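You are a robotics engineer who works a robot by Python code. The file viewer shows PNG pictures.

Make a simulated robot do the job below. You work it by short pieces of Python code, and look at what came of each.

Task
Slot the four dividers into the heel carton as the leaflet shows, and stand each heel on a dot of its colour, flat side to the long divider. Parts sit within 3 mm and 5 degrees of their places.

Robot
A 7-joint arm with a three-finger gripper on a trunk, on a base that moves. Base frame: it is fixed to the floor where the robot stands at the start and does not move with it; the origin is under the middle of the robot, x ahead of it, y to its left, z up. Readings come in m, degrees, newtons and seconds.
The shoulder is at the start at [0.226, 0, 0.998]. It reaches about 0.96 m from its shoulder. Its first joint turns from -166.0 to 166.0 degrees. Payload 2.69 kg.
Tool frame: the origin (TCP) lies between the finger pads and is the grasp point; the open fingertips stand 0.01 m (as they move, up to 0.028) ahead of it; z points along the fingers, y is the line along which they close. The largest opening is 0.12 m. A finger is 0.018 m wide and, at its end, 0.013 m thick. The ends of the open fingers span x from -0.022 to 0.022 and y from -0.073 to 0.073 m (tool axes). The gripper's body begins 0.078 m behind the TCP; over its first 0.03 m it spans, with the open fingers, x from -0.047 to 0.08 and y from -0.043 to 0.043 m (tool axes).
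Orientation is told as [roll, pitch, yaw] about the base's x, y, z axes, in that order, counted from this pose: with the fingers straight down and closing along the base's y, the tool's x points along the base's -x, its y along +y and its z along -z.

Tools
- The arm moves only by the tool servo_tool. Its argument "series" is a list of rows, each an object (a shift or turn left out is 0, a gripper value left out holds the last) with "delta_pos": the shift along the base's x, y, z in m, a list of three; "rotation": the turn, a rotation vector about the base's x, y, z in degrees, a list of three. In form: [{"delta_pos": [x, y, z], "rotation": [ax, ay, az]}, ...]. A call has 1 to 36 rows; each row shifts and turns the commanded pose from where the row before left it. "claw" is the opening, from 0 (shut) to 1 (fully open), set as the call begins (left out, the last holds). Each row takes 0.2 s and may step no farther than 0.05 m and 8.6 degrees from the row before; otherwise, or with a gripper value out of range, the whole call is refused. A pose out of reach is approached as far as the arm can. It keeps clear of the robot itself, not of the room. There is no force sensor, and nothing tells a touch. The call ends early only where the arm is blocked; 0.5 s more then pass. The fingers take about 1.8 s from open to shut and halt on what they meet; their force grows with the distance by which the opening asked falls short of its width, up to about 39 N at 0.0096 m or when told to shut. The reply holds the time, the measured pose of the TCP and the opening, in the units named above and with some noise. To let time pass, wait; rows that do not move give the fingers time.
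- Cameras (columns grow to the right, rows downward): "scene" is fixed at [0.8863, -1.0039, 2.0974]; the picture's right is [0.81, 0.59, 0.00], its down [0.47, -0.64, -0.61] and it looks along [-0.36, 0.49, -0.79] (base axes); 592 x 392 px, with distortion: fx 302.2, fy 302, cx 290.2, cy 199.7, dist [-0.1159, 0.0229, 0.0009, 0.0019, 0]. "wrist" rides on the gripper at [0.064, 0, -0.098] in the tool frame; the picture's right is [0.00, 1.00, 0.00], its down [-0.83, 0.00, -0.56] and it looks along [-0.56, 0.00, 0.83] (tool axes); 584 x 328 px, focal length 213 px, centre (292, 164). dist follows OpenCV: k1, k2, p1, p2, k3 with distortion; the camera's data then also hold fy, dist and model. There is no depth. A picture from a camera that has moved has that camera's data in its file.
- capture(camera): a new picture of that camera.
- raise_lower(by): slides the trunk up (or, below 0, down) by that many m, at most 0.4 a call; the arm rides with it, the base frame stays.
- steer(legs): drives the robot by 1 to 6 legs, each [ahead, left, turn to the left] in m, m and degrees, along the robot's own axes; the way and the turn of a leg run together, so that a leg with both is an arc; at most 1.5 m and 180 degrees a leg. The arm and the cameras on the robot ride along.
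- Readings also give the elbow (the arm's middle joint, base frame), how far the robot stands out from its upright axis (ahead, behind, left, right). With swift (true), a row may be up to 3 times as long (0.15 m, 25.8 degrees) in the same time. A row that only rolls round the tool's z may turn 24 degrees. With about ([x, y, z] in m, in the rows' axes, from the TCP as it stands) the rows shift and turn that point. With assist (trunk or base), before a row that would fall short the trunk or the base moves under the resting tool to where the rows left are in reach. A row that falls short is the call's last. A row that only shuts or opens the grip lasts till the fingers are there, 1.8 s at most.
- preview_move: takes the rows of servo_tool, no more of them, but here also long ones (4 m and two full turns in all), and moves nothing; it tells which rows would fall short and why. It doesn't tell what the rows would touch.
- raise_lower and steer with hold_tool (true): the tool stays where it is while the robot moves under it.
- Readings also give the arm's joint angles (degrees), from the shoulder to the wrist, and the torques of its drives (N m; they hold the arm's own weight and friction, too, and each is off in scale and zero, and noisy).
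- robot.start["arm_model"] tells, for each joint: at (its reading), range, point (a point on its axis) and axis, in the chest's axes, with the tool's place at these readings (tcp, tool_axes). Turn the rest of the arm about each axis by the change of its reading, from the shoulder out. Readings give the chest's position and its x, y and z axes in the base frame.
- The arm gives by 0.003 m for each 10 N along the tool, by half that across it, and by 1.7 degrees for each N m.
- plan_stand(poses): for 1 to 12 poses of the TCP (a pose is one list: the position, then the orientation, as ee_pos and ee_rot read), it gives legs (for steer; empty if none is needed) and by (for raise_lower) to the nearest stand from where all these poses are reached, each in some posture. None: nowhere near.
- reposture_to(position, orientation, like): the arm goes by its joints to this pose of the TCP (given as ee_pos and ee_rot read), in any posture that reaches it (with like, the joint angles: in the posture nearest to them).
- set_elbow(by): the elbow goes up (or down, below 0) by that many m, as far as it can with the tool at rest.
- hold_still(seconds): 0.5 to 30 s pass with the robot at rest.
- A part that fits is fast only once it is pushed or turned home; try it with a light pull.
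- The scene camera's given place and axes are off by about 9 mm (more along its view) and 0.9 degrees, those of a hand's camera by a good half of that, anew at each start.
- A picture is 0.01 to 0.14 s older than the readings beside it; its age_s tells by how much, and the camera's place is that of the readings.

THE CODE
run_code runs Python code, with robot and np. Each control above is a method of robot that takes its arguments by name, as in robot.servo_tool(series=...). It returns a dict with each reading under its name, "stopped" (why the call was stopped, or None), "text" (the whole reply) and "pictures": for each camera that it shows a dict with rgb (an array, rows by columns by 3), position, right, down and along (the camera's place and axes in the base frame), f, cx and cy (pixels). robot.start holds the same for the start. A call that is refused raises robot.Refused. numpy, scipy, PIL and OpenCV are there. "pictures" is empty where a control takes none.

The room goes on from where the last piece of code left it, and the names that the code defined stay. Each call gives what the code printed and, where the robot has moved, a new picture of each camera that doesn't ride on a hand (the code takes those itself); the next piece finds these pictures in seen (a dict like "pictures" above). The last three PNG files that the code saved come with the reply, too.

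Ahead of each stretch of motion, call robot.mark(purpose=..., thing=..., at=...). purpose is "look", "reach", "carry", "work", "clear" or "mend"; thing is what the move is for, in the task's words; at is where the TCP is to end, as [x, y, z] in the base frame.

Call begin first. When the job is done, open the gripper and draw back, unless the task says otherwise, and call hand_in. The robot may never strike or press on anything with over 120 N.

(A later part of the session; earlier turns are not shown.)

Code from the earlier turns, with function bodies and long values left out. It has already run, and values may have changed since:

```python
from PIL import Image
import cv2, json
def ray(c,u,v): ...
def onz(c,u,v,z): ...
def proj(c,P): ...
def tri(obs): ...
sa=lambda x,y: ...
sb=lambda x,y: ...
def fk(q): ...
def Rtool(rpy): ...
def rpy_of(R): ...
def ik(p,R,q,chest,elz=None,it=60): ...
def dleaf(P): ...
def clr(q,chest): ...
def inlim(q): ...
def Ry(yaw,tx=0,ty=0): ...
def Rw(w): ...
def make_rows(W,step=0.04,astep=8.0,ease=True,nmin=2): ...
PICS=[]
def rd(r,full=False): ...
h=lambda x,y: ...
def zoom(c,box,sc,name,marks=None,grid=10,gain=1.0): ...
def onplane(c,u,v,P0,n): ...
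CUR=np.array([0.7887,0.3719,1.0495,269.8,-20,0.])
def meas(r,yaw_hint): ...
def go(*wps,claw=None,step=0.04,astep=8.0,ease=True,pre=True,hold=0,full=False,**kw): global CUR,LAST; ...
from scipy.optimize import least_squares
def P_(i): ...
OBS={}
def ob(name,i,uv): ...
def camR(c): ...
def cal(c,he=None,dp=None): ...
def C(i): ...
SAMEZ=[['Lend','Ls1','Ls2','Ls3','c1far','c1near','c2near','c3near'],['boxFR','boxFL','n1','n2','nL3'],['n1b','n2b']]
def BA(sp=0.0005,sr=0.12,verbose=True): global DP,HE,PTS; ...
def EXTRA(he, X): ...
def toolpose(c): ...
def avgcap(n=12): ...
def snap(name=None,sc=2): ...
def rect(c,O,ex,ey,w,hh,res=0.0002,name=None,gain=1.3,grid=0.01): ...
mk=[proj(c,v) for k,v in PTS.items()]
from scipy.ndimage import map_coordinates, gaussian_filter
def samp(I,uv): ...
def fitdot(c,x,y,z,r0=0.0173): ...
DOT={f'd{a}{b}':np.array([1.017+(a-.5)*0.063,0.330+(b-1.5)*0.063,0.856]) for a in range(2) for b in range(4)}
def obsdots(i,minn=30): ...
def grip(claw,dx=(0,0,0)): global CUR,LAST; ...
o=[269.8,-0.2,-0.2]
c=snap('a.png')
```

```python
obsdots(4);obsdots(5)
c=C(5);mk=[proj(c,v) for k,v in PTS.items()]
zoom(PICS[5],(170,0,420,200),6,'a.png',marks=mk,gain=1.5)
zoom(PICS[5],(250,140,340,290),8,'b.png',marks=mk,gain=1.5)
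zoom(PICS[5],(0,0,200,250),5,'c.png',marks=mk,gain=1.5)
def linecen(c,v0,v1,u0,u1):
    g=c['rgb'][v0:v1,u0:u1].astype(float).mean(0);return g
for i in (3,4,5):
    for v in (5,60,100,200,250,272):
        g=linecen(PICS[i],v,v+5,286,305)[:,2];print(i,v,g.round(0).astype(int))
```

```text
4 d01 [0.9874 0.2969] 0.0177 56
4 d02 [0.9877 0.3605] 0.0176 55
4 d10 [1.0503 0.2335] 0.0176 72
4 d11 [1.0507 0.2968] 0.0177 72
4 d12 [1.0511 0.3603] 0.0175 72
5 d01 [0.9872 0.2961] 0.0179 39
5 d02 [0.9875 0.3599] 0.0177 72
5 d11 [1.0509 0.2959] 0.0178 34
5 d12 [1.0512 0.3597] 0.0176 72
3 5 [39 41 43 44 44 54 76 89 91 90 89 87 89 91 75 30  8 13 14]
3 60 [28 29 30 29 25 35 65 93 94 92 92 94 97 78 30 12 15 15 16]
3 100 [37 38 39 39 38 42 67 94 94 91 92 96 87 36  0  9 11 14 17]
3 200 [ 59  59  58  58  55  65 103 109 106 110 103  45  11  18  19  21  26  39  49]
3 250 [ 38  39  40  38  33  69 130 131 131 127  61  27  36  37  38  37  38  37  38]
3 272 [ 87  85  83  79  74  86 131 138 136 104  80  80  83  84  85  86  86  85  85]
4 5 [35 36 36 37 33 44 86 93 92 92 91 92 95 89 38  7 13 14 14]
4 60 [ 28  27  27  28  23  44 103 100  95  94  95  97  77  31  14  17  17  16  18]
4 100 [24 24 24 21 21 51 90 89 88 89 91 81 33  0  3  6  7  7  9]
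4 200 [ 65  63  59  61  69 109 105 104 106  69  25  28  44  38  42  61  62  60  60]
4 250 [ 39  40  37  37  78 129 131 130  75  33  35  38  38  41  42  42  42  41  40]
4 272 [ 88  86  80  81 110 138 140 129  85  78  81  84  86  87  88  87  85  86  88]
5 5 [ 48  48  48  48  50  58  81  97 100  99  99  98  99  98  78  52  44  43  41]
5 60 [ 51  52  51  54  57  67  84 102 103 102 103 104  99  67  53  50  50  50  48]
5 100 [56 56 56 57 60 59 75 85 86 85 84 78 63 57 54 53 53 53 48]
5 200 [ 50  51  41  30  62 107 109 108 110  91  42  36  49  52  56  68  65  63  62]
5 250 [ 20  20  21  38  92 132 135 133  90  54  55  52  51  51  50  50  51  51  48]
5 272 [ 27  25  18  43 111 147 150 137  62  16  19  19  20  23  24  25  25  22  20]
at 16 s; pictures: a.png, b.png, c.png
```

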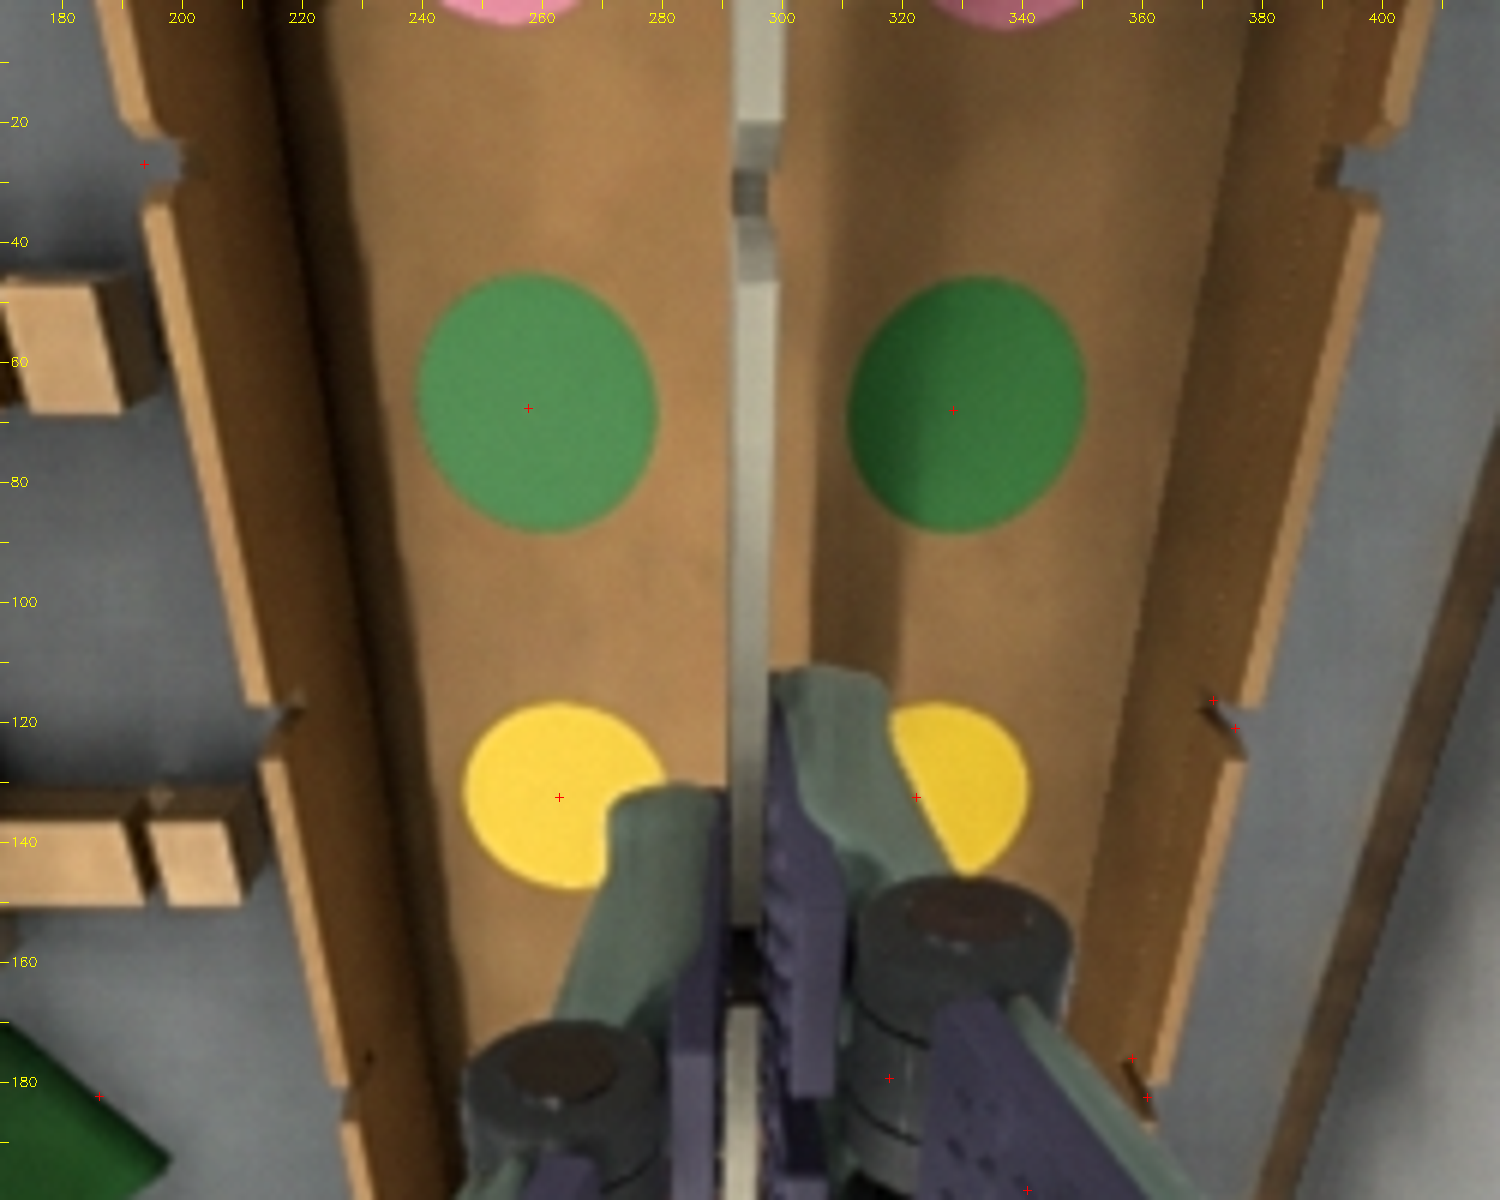

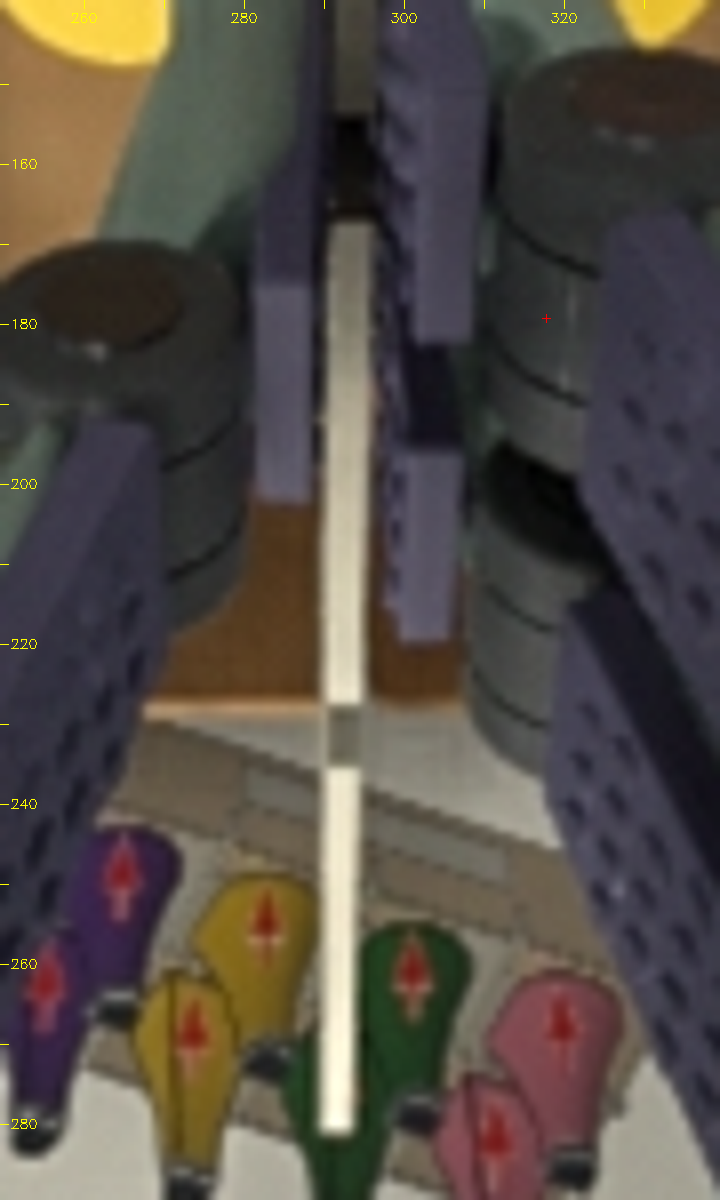

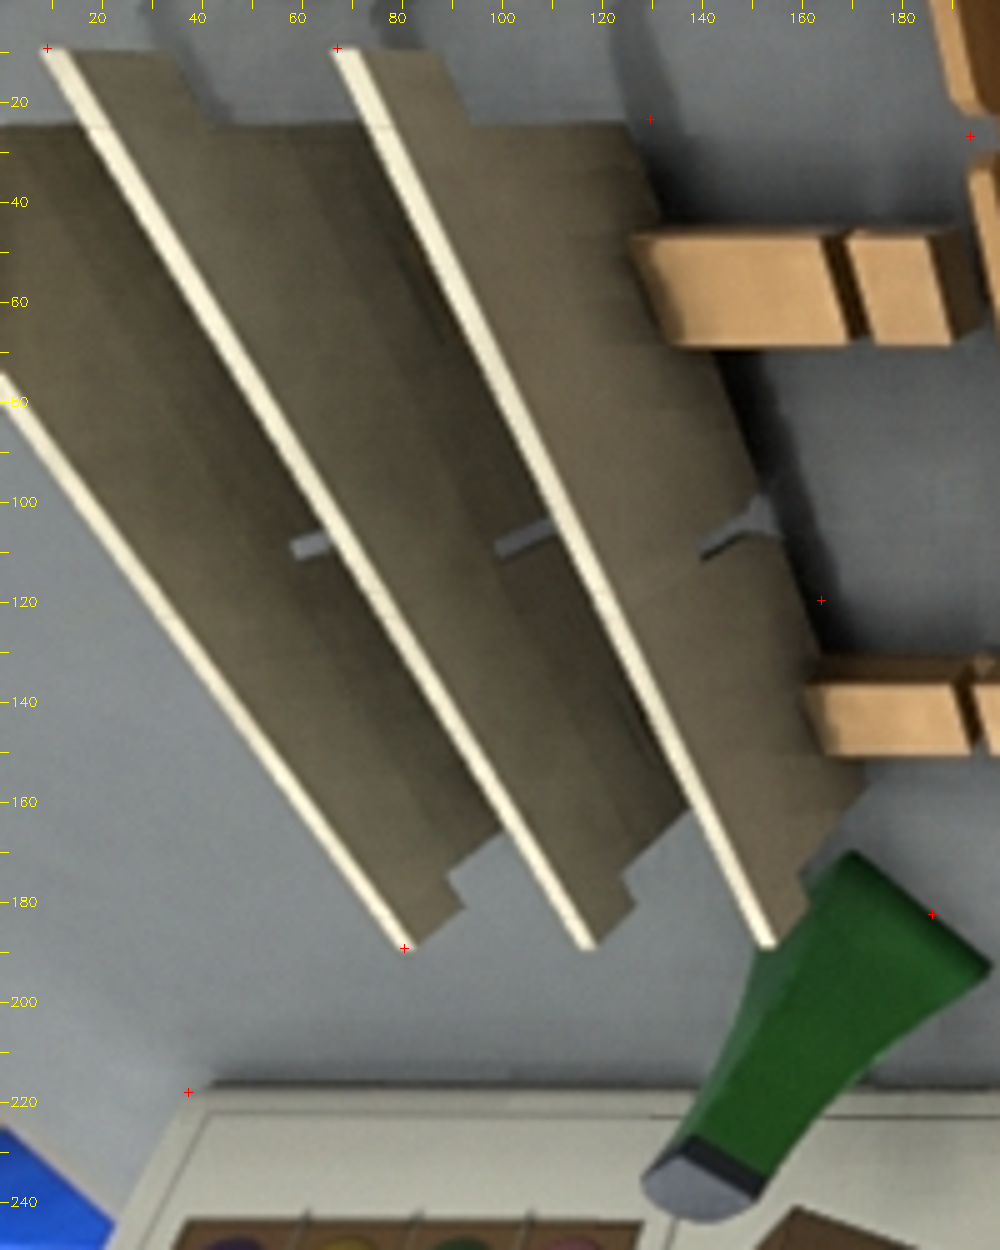

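```python
for k,uv in {'nL3':(194.8,27.3),'nR3':(399.8,28),'nL2':(213.8,121.5),'n2':(376.8,121.8),'nL1':(227.3,183.5),'n1':(361.8,183.5),'c1far':(81.3,189.7),'c2near':(10.3,9.3),'c3near':(68.5,9.4),'c2far':(117.5,189.5),'c3far':(153.3,189.3)}.items(): ob(k,5,uv)
ob('c2far',3,(203.3,238.7));ob('c3far',3,(249,238.6));ob('c2far',1,(332,126.2));ob('c3far',1,(357,126))
SAMEZ[0]+=['c2far','c3far']
BA()
for k,v in PTS.items():print(k,v)
c4,c5=C(4),C(5)
held={'Lend':(291.6,281.3),'Ls1':(292.5,231.3),'Ls2':(293.5,160.5),'Ls3':(295.5,33.3)}
for k,uv in held.items():
    P=onz(c4,*uv,PTS['Ls2'][2]);q=camR(c4).T@(P-c4['position']);print(k,P,c5['position']+camR(c5)@q)
for k in ['nL1','n1','nL2','n2','nL3','nR3']:print(k,onz(c5,*OBS[k][5],PTS['n2'][2]))
print('far wall',onz(c5,280,228,PTS['n2'][2]))
for u,v in [(452,0),(386,208)]:print('bench edge',onz(c5,u,v,0.85))
```

```text
HE mm [-1.63 -0.15 -2.03] deg [ 0.03  0.42 -0.09] sd [0.34 1.77 2.04] [0.15 0.13 0.13]
rms 0.20657379954378274 []
0 [ 0.1 -0.1  0. ] [-0.03 -0.02  0.  ]
1 [0.  0.3 0. ] [-0.   -0.01 -0.03]
2 [ 0.7 -0.5  0.6] [-0.03 -0.11  0.  ]
3 [ 0.1  0.5 -0.1] [-0.02 -0.04  0.02]
4 [-0.6 -0.3 -0.2] [-0.02  0.04 -0.04]
5 [-0.2  0.2 -0.2] [0.02 0.05 0.03]
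w [-0.1  0.  -0.2] [-0.02  0.08  0.04]
Lend [0.9156 0.1954 0.9021]
Ls1 [0.9159 0.2661 0.9022]
Ls2 [0.9158 0.3296 0.9022]
Ls3 [0.916  0.3933 0.9023]
c1far [0.8111 0.2581 0.9021]
c1near [0.8114 0.4003 0.9022]
c2near [0.8463 0.4004 0.902 ]
c3near [0.8812 0.4004 0.9021]
boxFR [1.0854 0.1967 0.9006]
boxFL [0.9522 0.1961 0.9006]
n1 [1.0846 0.2634 0.9005]
n2 [1.0849 0.3273 0.9006]
nL3 [0.9545 0.3914 0.9006]
n1b [1.0874 0.2592 0.8843]
n2b [1.0878 0.3249 0.8843]
floorFR [1.0824 0.2008 0.8554]
leafc [0.6674 0.1694 0.8578]
leafx [0.8093 0.0973 0.9755]
leaf3 [0.8004 0.0383 1.0782]
ptip [ 0.6526 -0.0814  0.9243]
ytip [ 0.7203 -0.1029  0.9226]
foot [ 0.6648 -0.0233  0.8532]
mat [ 0.5965 -0.1351  0.8482]
d02 [0.9873 0.3597 0.8554]
d10 [1.0501 0.2321 0.8554]
d11 [1.0506 0.2956 0.8554]
d12 [1.051  0.3594 0.8554]
d01 [0.9869 0.2958 0.8554]
c2far [0.846  0.258  0.9021]
c3far [0.8811 0.2581 0.9022]
Lend [0.9141 0.1947 0.9022] [1.0157 0.1921 0.9577]
Ls1 [0.9147 0.2665 0.9022] [1.0163 0.2639 0.9577]
Ls2 [0.9151 0.3298 0.9022] [1.0168 0.3272 0.9577]
Ls3 [0.9156 0.3933 0.9022] [1.0173 0.3907 0.9576]
nL1 [0.9536 0.2637 0.9006]
n1 [1.0846 0.263  0.9006]
nL2 [0.9535 0.3277 0.9006]
n2 [1.0849 0.3271 0.9006]
nL3 [0.9544 0.3914 0.9006]
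nR3 [1.0854 0.3911 0.9006]
far wall [1.0028 0.198  0.9006]
bench edge [1.1436 0.4086 0.85  ]
bench edge [1.1485 0.1774 0.85  ]
at 16 s; pictures: none, as the robot has not moved
```

```python
o=[269.62,-0.2,-0.2]
r=go([1.0194,0.3299,0.954,*o],[1.0194,0.3299,0.922,*o],step=0.008)
c=snap('a.png');obsdots(len(PICS)-1)
zoom(c,(250,140,340,290),8,'b.png',gain=1.5)
zoom(c,(130,0,470,200),4,'c.png',gain=1.5)
```

```text
{'stopped': None, 't': 18.3, 'ee_pos': [1.0188, 0.3292, 0.9215], 'ee_rot': [0.3, -0.1, -90.4], 'gripper_width': 0.0034, 'joint angles': [-59.4, 109.7, 88.6, 82.1, 70.5, 93.7, -113.3], 'elbow': [0.6806, 0.4423, 1.1212]}
rows 7 err mm/deg [-0.6 -0.7 -0.5 -0.   0.1 -0.1]
pic 6 tcp [1.02   0.3302 0.9217] [  0.23  -0.17 -90.23]
6 d01 [0.9877 0.2958] 0.0177 44
6 d02 [0.9881 0.3593] 0.0177 72
6 d12 [1.0517 0.3591] 0.0176 72
at 18 s; pictures: scene, a.png, b.png, c.png
```

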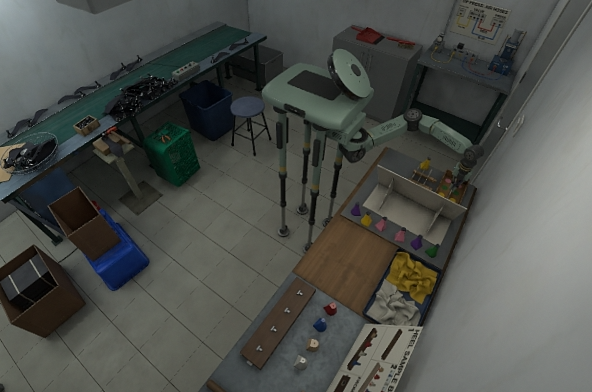

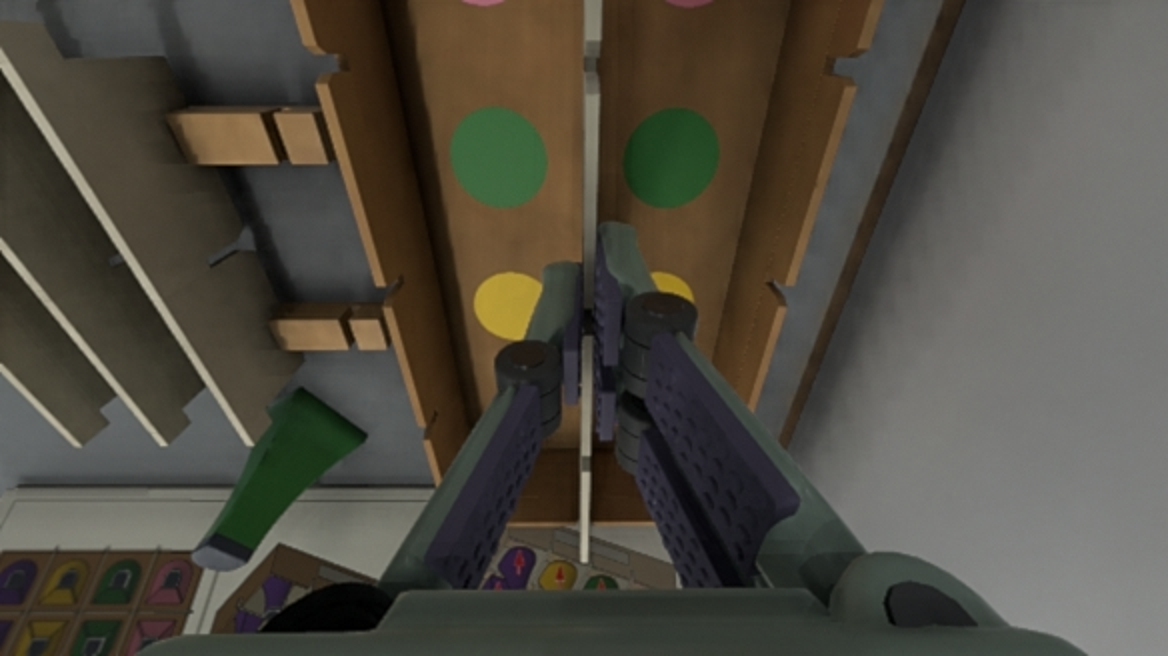

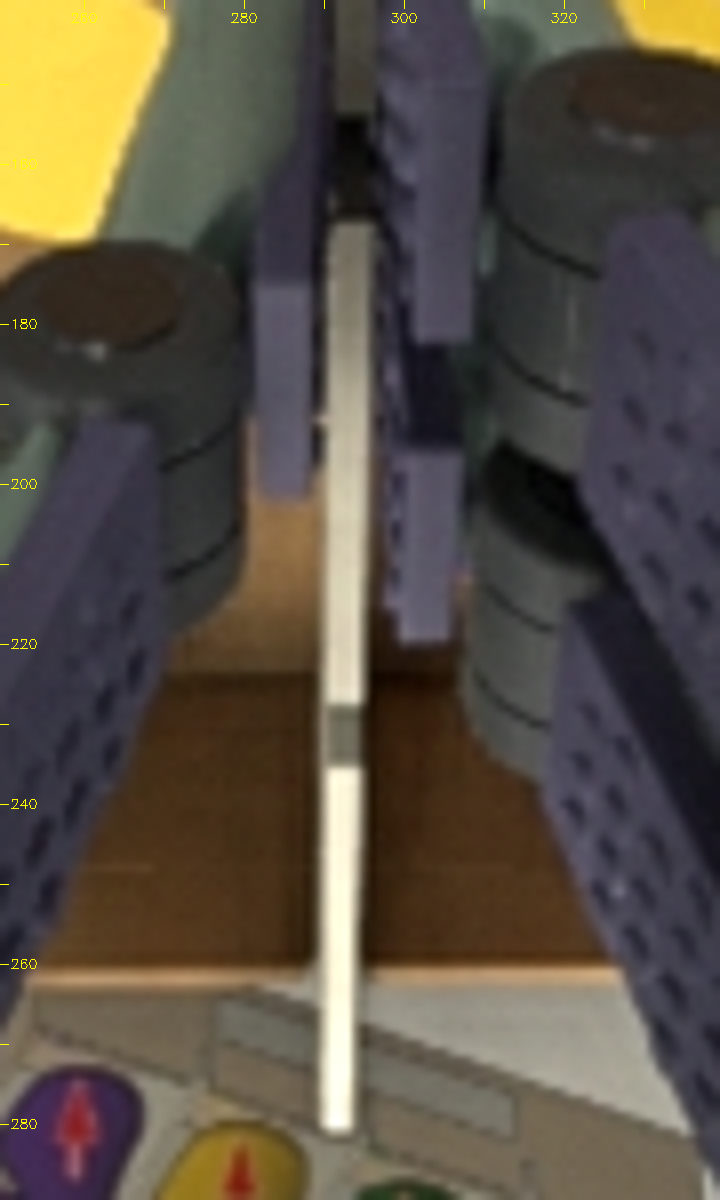

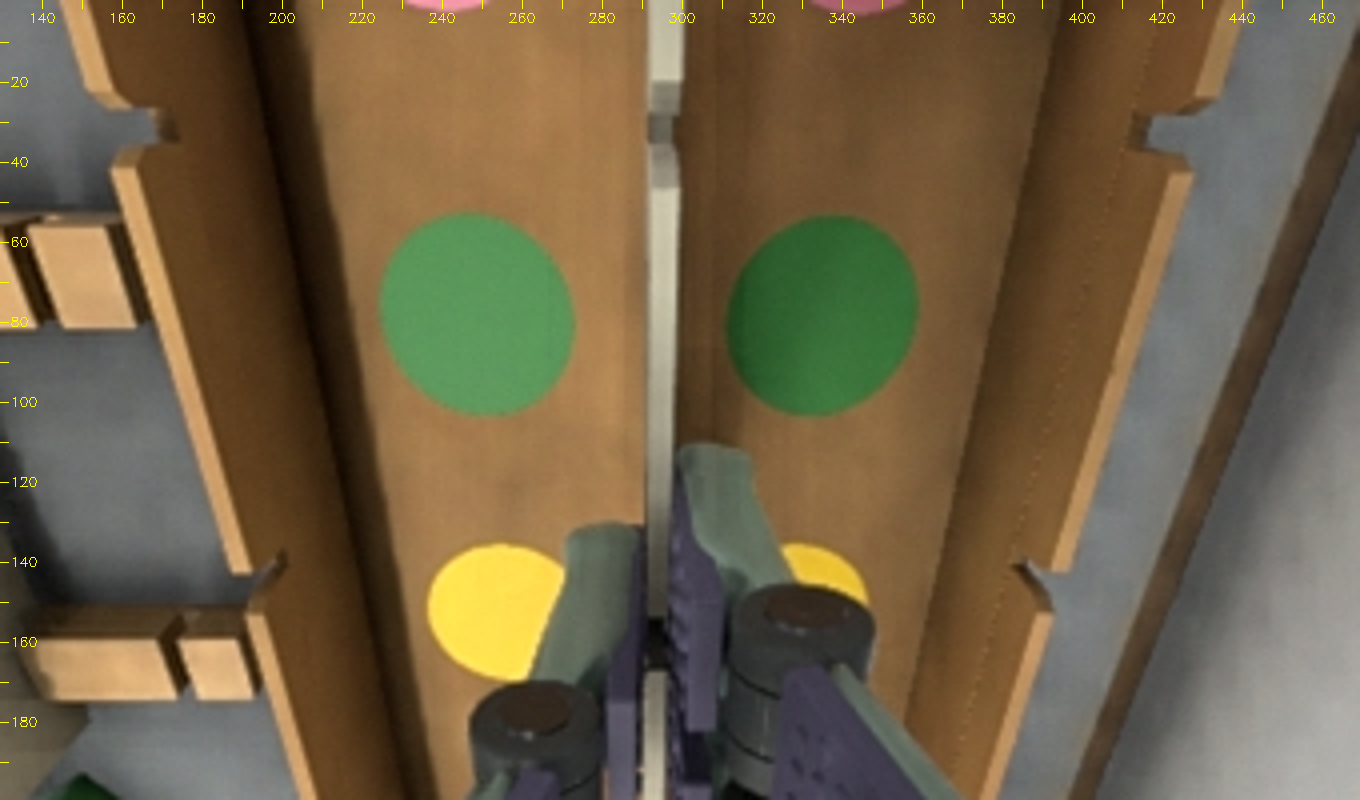

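```python
for k,uv in {'nL3':(157,32),'nR3':(428,33.3),'nL2':(191.7,147.7),'n2':(392.6,147.6)}.items(): ob(k,6,uv)
BA()
c6=C(6);c4=C(4)
for k,uv in held.items():
    P=onz(c4,*uv,PTS['Ls2'][2]);q=camR(c4).T@(P-c4['position']);print(k,c6['position']+camR(c6)@q)
for k in ['nL2','n2','nL3','nR3']:print(k,onz(c6,*OBS[k][6],PTS['n2'][2]))
print(PTS['d02'],PTS['d12'])
```

```text
HE mm [-1.59 -0.16 -2.12] deg [ 0.01  0.4  -0.08] sd [0.33 1.76 2.05] [0.14 0.12 0.12]
rms 0.2060543714152481 []
0 [ 0.1 -0.1  0.1] [-0.03 -0.02  0.  ]
1 [0.  0.3 0. ] [ 0.   -0.01 -0.02]
2 [ 0.7 -0.6  0.6] [-0.03 -0.12  0.01]
3 [ 0.2  0.4 -0.2] [-0.02 -0.04  0.03]
4 [-0.6 -0.4 -0.2] [-0.02  0.05 -0.04]
5 [-0.1  0.1 -0.2] [0.03 0.04 0.03]
6 [-0.2  0.2  0.1] [-0.02  0.02 -0.01]
w [-0.1  0.  -0.2] [-0.02  0.09  0.04]
Lend [1.0188 0.1927 0.9167]
Ls1 [1.0195 0.2646 0.9167]
Ls2 [1.0199 0.3281 0.9167]
Ls3 [1.0205 0.3916 0.9167]
nL2 [0.9544 0.3277 0.9005]
n2 [1.0848 0.3273 0.9005]
nL3 [0.9544 0.3914 0.9005]
nR3 [1.0852 0.3909 0.9005]
[0.9875 0.3595 0.855 ] [1.0514 0.3592 0.8549]
at 18 s; pictures: none, as the robot has not moved
```

```python
robot.mark(purpose='work',thing='long divider',at=[1.0192,0.3296,0.903])
r=go([1.0192,0.3296,0.9028,*o],step=0.006,full=True)
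c=snap('a.png');obsdots(len(PICS)-1)
zoom(c,(250,140,340,290),8,'b.png',gain=1.5)
zoom(c,(110,0,490,200),4,'c.png',gain=1.5)
```

```text
{'stopped': None, 't': 19.4, 'ee_pos': [1.018, 0.3305, 0.9063], 'ee_rot': [0.1, -0.3, -90.3], 'gripper_width': 0.0034, 'joint angles': [-59.7, 108.2, 88.8, 83.3, 71.9, 92.9, -114.0], 'elbow': [0.6782, 0.4497, 1.1136], 'joint torques': [0.0, 15.24, -7.28, -1.62, -0.06, -0.16, 0.02], 'robot x, y, heading': [0.2475, 0.171, -0.3], 'chest position': [0.3756, 0.1723, 0.9974], 'trunk travel left (down, up)': [-0.575, 0.038], 'stands out': [0.818, 0.306, 0.349, 0.306]}
rows 5 err mm/deg [-1.2  0.9  3.5  0.1 -0.1  0.1]
pic 7 tcp [1.0187 0.331  0.9069] [  0.18  -0.26 -90.24]
7 d01 [0.9869 0.2962] 0.018 38
7 d02 [0.9874 0.3604] 0.0179 72
7 d12 [1.0516 0.36  ] 0.0177 72
at 19 s; pictures: scene, a.png, b.png, c.png
```

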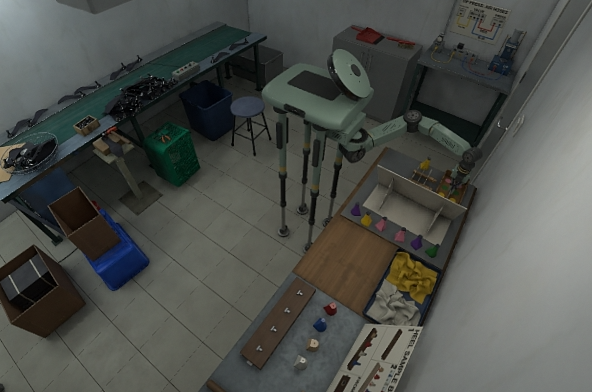

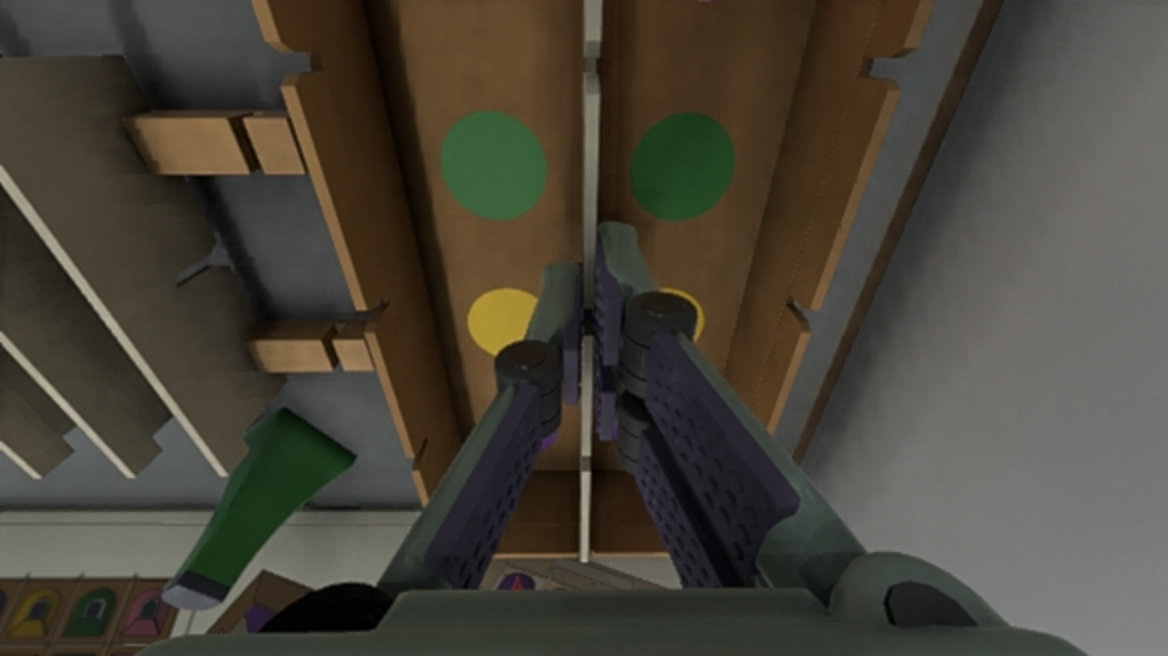

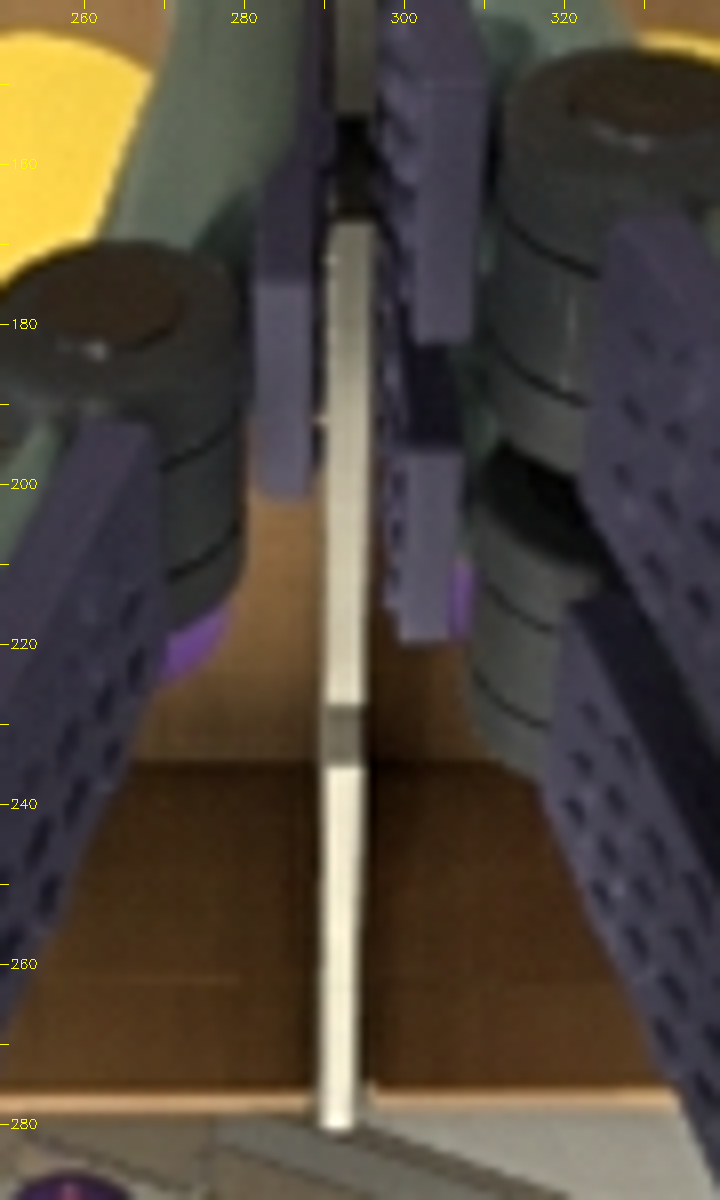

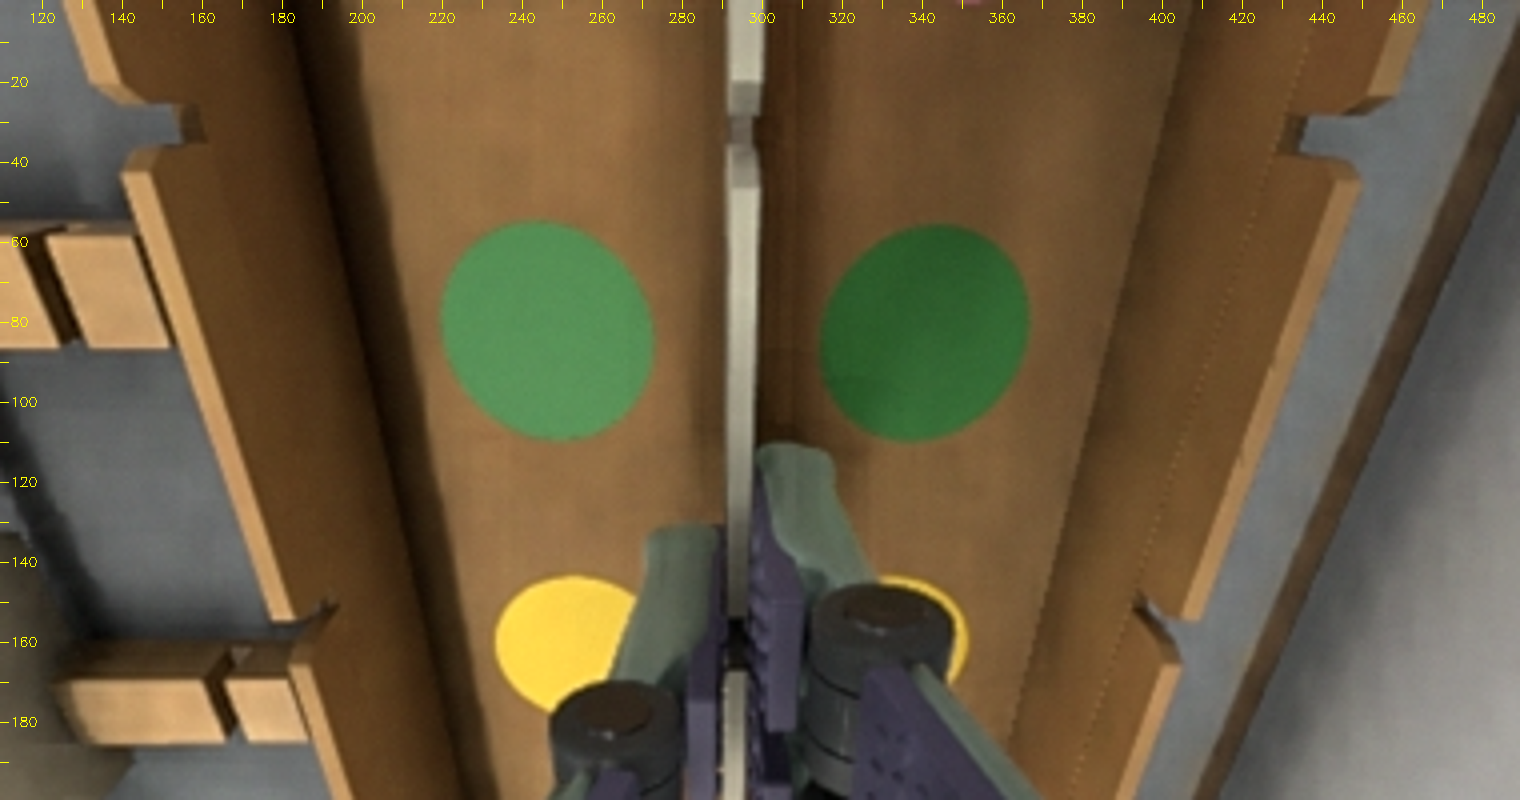

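```python
robot.mark(purpose='work',thing='long divider',at=[1.0192,0.3296,0.909])
r=go([1.0190,0.3298,0.9092,*o],step=0.006,full=True)
c=snap('a.png');obsdots(len(PICS)-1)
zoom(c,(110,0,490,200),4,'c.png',gain=1.5)
```

```text
{'stopped': None, 't': 20.3, 'ee_pos': [1.0187, 0.3295, 0.9097], 'ee_rot': [0.2, -0.1, -90.4], 'gripper_width': 0.0034, 'joint angles': [-59.5, 108.4, 88.8, 83.1, 71.7, 93.1, -114.0], 'elbow': [0.6772, 0.4472, 1.1106], 'joint torques': [0.67, 18.41, -9.55, -2.75, -0.06, -0.01, 0.08], 'robot x, y, heading': [0.2475, 0.171, -0.3], 'chest position': [0.376, 0.1724, 0.9971], 'trunk travel left (down, up)': [-0.575, 0.038], 'stands out': [0.818, 0.306, 0.348, 0.306]}
rows 3 err mm/deg [-0.3 -0.3  0.5 -0.   0.1  0. ]
pic 8 tcp [1.0194 0.3297 0.9091] [  0.19  -0.13 -90.24]
8 d01 [0.987  0.2953] 0.018 38
8 d02 [0.9874 0.3595] 0.0179 72
8 d12 [1.0517 0.3591] 0.0178 66
at 20 s; pictures: scene, a.png, c.png
```

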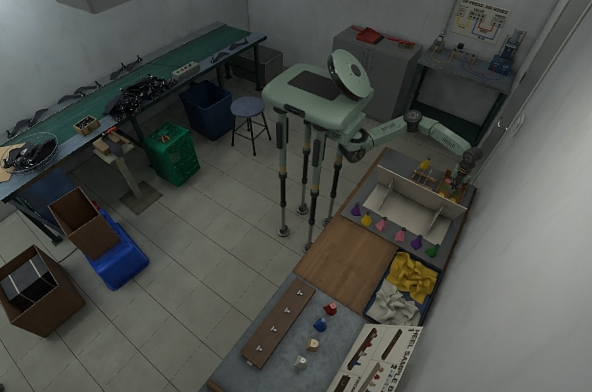

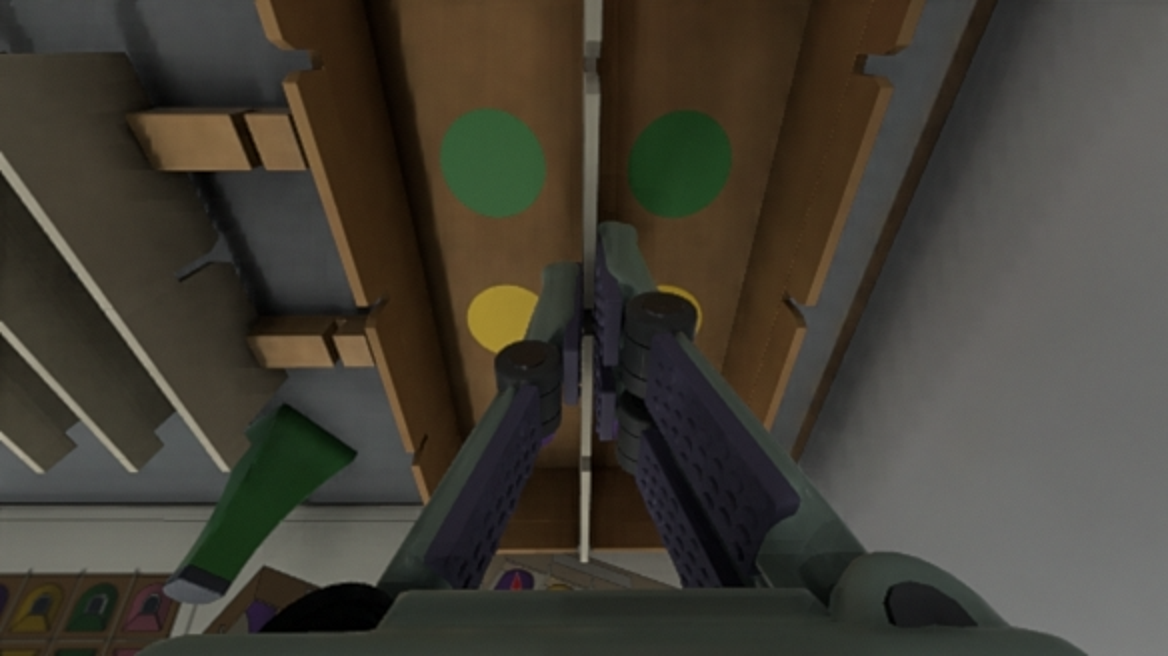

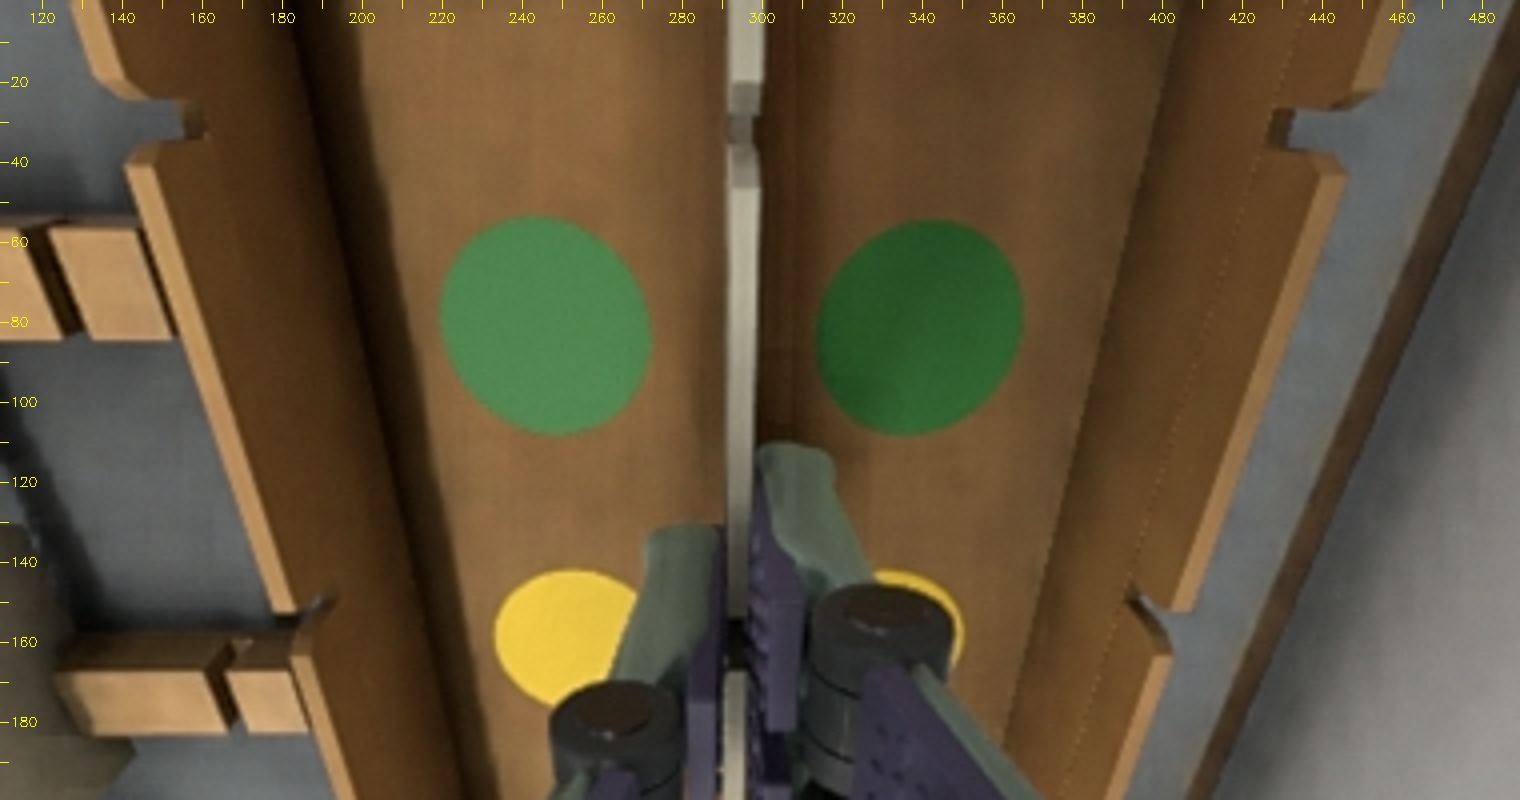

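```python
robot.mark(purpose='work',thing='long divider',at=[1.0192,0.3296,0.899])
r=go([1.0192,0.3298,0.921,*o],[1.0194,0.3296,0.898,*o],step=0.008,full=True,hold=1)
c=snap();obsdots(len(PICS)-1)
zoom(c,(110,0,490,290),4,'a.png',gain=1.5)
r=go([1.0190,0.3298,0.9092,*o],step=0.008,full=True)
c=snap();obsdots(len(PICS)-1)
zoom(c,(110,0,490,290),4,'b.png',gain=1.5)
def shift(a,b,box):
    x0,y0,x1,y1=box;A=cv2.cvtColor(a['rgb'],cv2.COLOR_RGB2GRAY).astype(np.float32);B=cv2.cvtColor(b['rgb'],cv2.COLOR_RGB2GRAY).astype(np.float32)
    Wm=np.array([[1,0,x0],[0,1,y0]],np.float32)
    cc,Wm=cv2.findTransformECC(A[y0:y1,x0:x1],B,Wm,cv2.MOTION_TRANSLATION,(3,100,1e-6),None,3);return (Wm[:,2]-[x0,y0]).round(2),round(cc,3)
for i in (8,9,10):
    print(i,'notchL',shift(PICS[7],PICS[i],(125,10,165,50)),'notchR',shift(PICS[7],PICS[i],(425,10,465,50)),'n2',shift(PICS[7],PICS[i],(385,140,415,175)),'div',shift(PICS[7],PICS[i],(288,215,298,245)))
```

```text
{'stopped': None, 't': 21.8, 'ee_pos': [1.0203, 0.3304, 0.9068], 'ee_rot': [0.6, -0.2, -90.4], 'gripper_width': 0.0034, 'joint angles': [-59.6, 108.2, 89.0, 83.2, 72.0, 92.6, -114.0], 'elbow': [0.6785, 0.4469, 1.112], 'joint torques': [0.13, 12.09, -4.18, -0.26, -0.29, -0.01, 0.0], 'robot x, y, heading': [0.2475, 0.171, -0.3], 'chest position': [0.3751, 0.1723, 0.9976], 'trunk travel left (down, up)': [-0.575, 0.038], 'stands out': [0.818, 0.306, 0.349, 0.306]}
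rows 7 err mm/deg [ 0.9  0.8  8.8 -0.  -0.  -0.4]
pic 9 tcp [1.0209 0.3309 0.9071] [  0.52  -0.18 -90.25]
9 d01 [0.9885 0.2963] 0.0181 38
9 d02 [0.989  0.3605] 0.0179 72
9 d12 [1.0533 0.36  ] 0.0178 72
{'stopped': None, 't': 22.8, 'ee_pos': [1.0203, 0.3284, 0.9098], 'ee_rot': [0.1, -0.3, -90.4], 'gripper_width': 0.0034, 'joint angles': [-59.5, 108.6, 88.8, 82.9, 71.5, 93.1, -113.8], 'elbow': [0.679, 0.4458, 1.1113], 'joint torques': [0.7, 18.01, -9.19, -2.57, -0.02, -0.05, 0.11], 'robot x, y, heading': [0.2475, 0.171, -0.3], 'chest position': [0.376, 0.1724, 0.9971], 'trunk travel left (down, up)': [-0.575, 0.038], 'stands out': [0.819, 0.306, 0.348, 0.306]}
rows 3 err mm/deg [ 1.3 -1.4  0.6 -0.  -0.1  0.1]
pic 10 tcp [1.0204 0.3297 0.9105] [  0.16  -0.23 -90.27]
10 d01 [0.9877 0.2947] 0.0181 32
10 d02 [0.9883 0.359 ] 0.0179 72
10 d12 [1.0527 0.3586] 0.0178 70
8 notchL (array([ 0.94, -1.3 ]), 0.994) notchR (array([-3.73, -1.43]), 0.983) n2 (array([-2.19, -2.35]), 0.991) div (array([-0.05, -0.03]), 0.999)
9 notchL (array([-1.79, -0.63]), 0.994) notchR (array([-1.65, -0.44]), 0.991) n2 (array([-1.16, -0.44]), 0.993) div (array([-0.06, -0.01]), 0.998)
10 notchL (array([ 2.56, -0.68]), 0.993) notchR (array([-5.77, -0.25]), 0.975) n2 (array([-3.38, -2.78]), 0.987) div (array([-0.05, -0.06]), 0.998)
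at 23 s; pictures: scene, a.png, b.png
```

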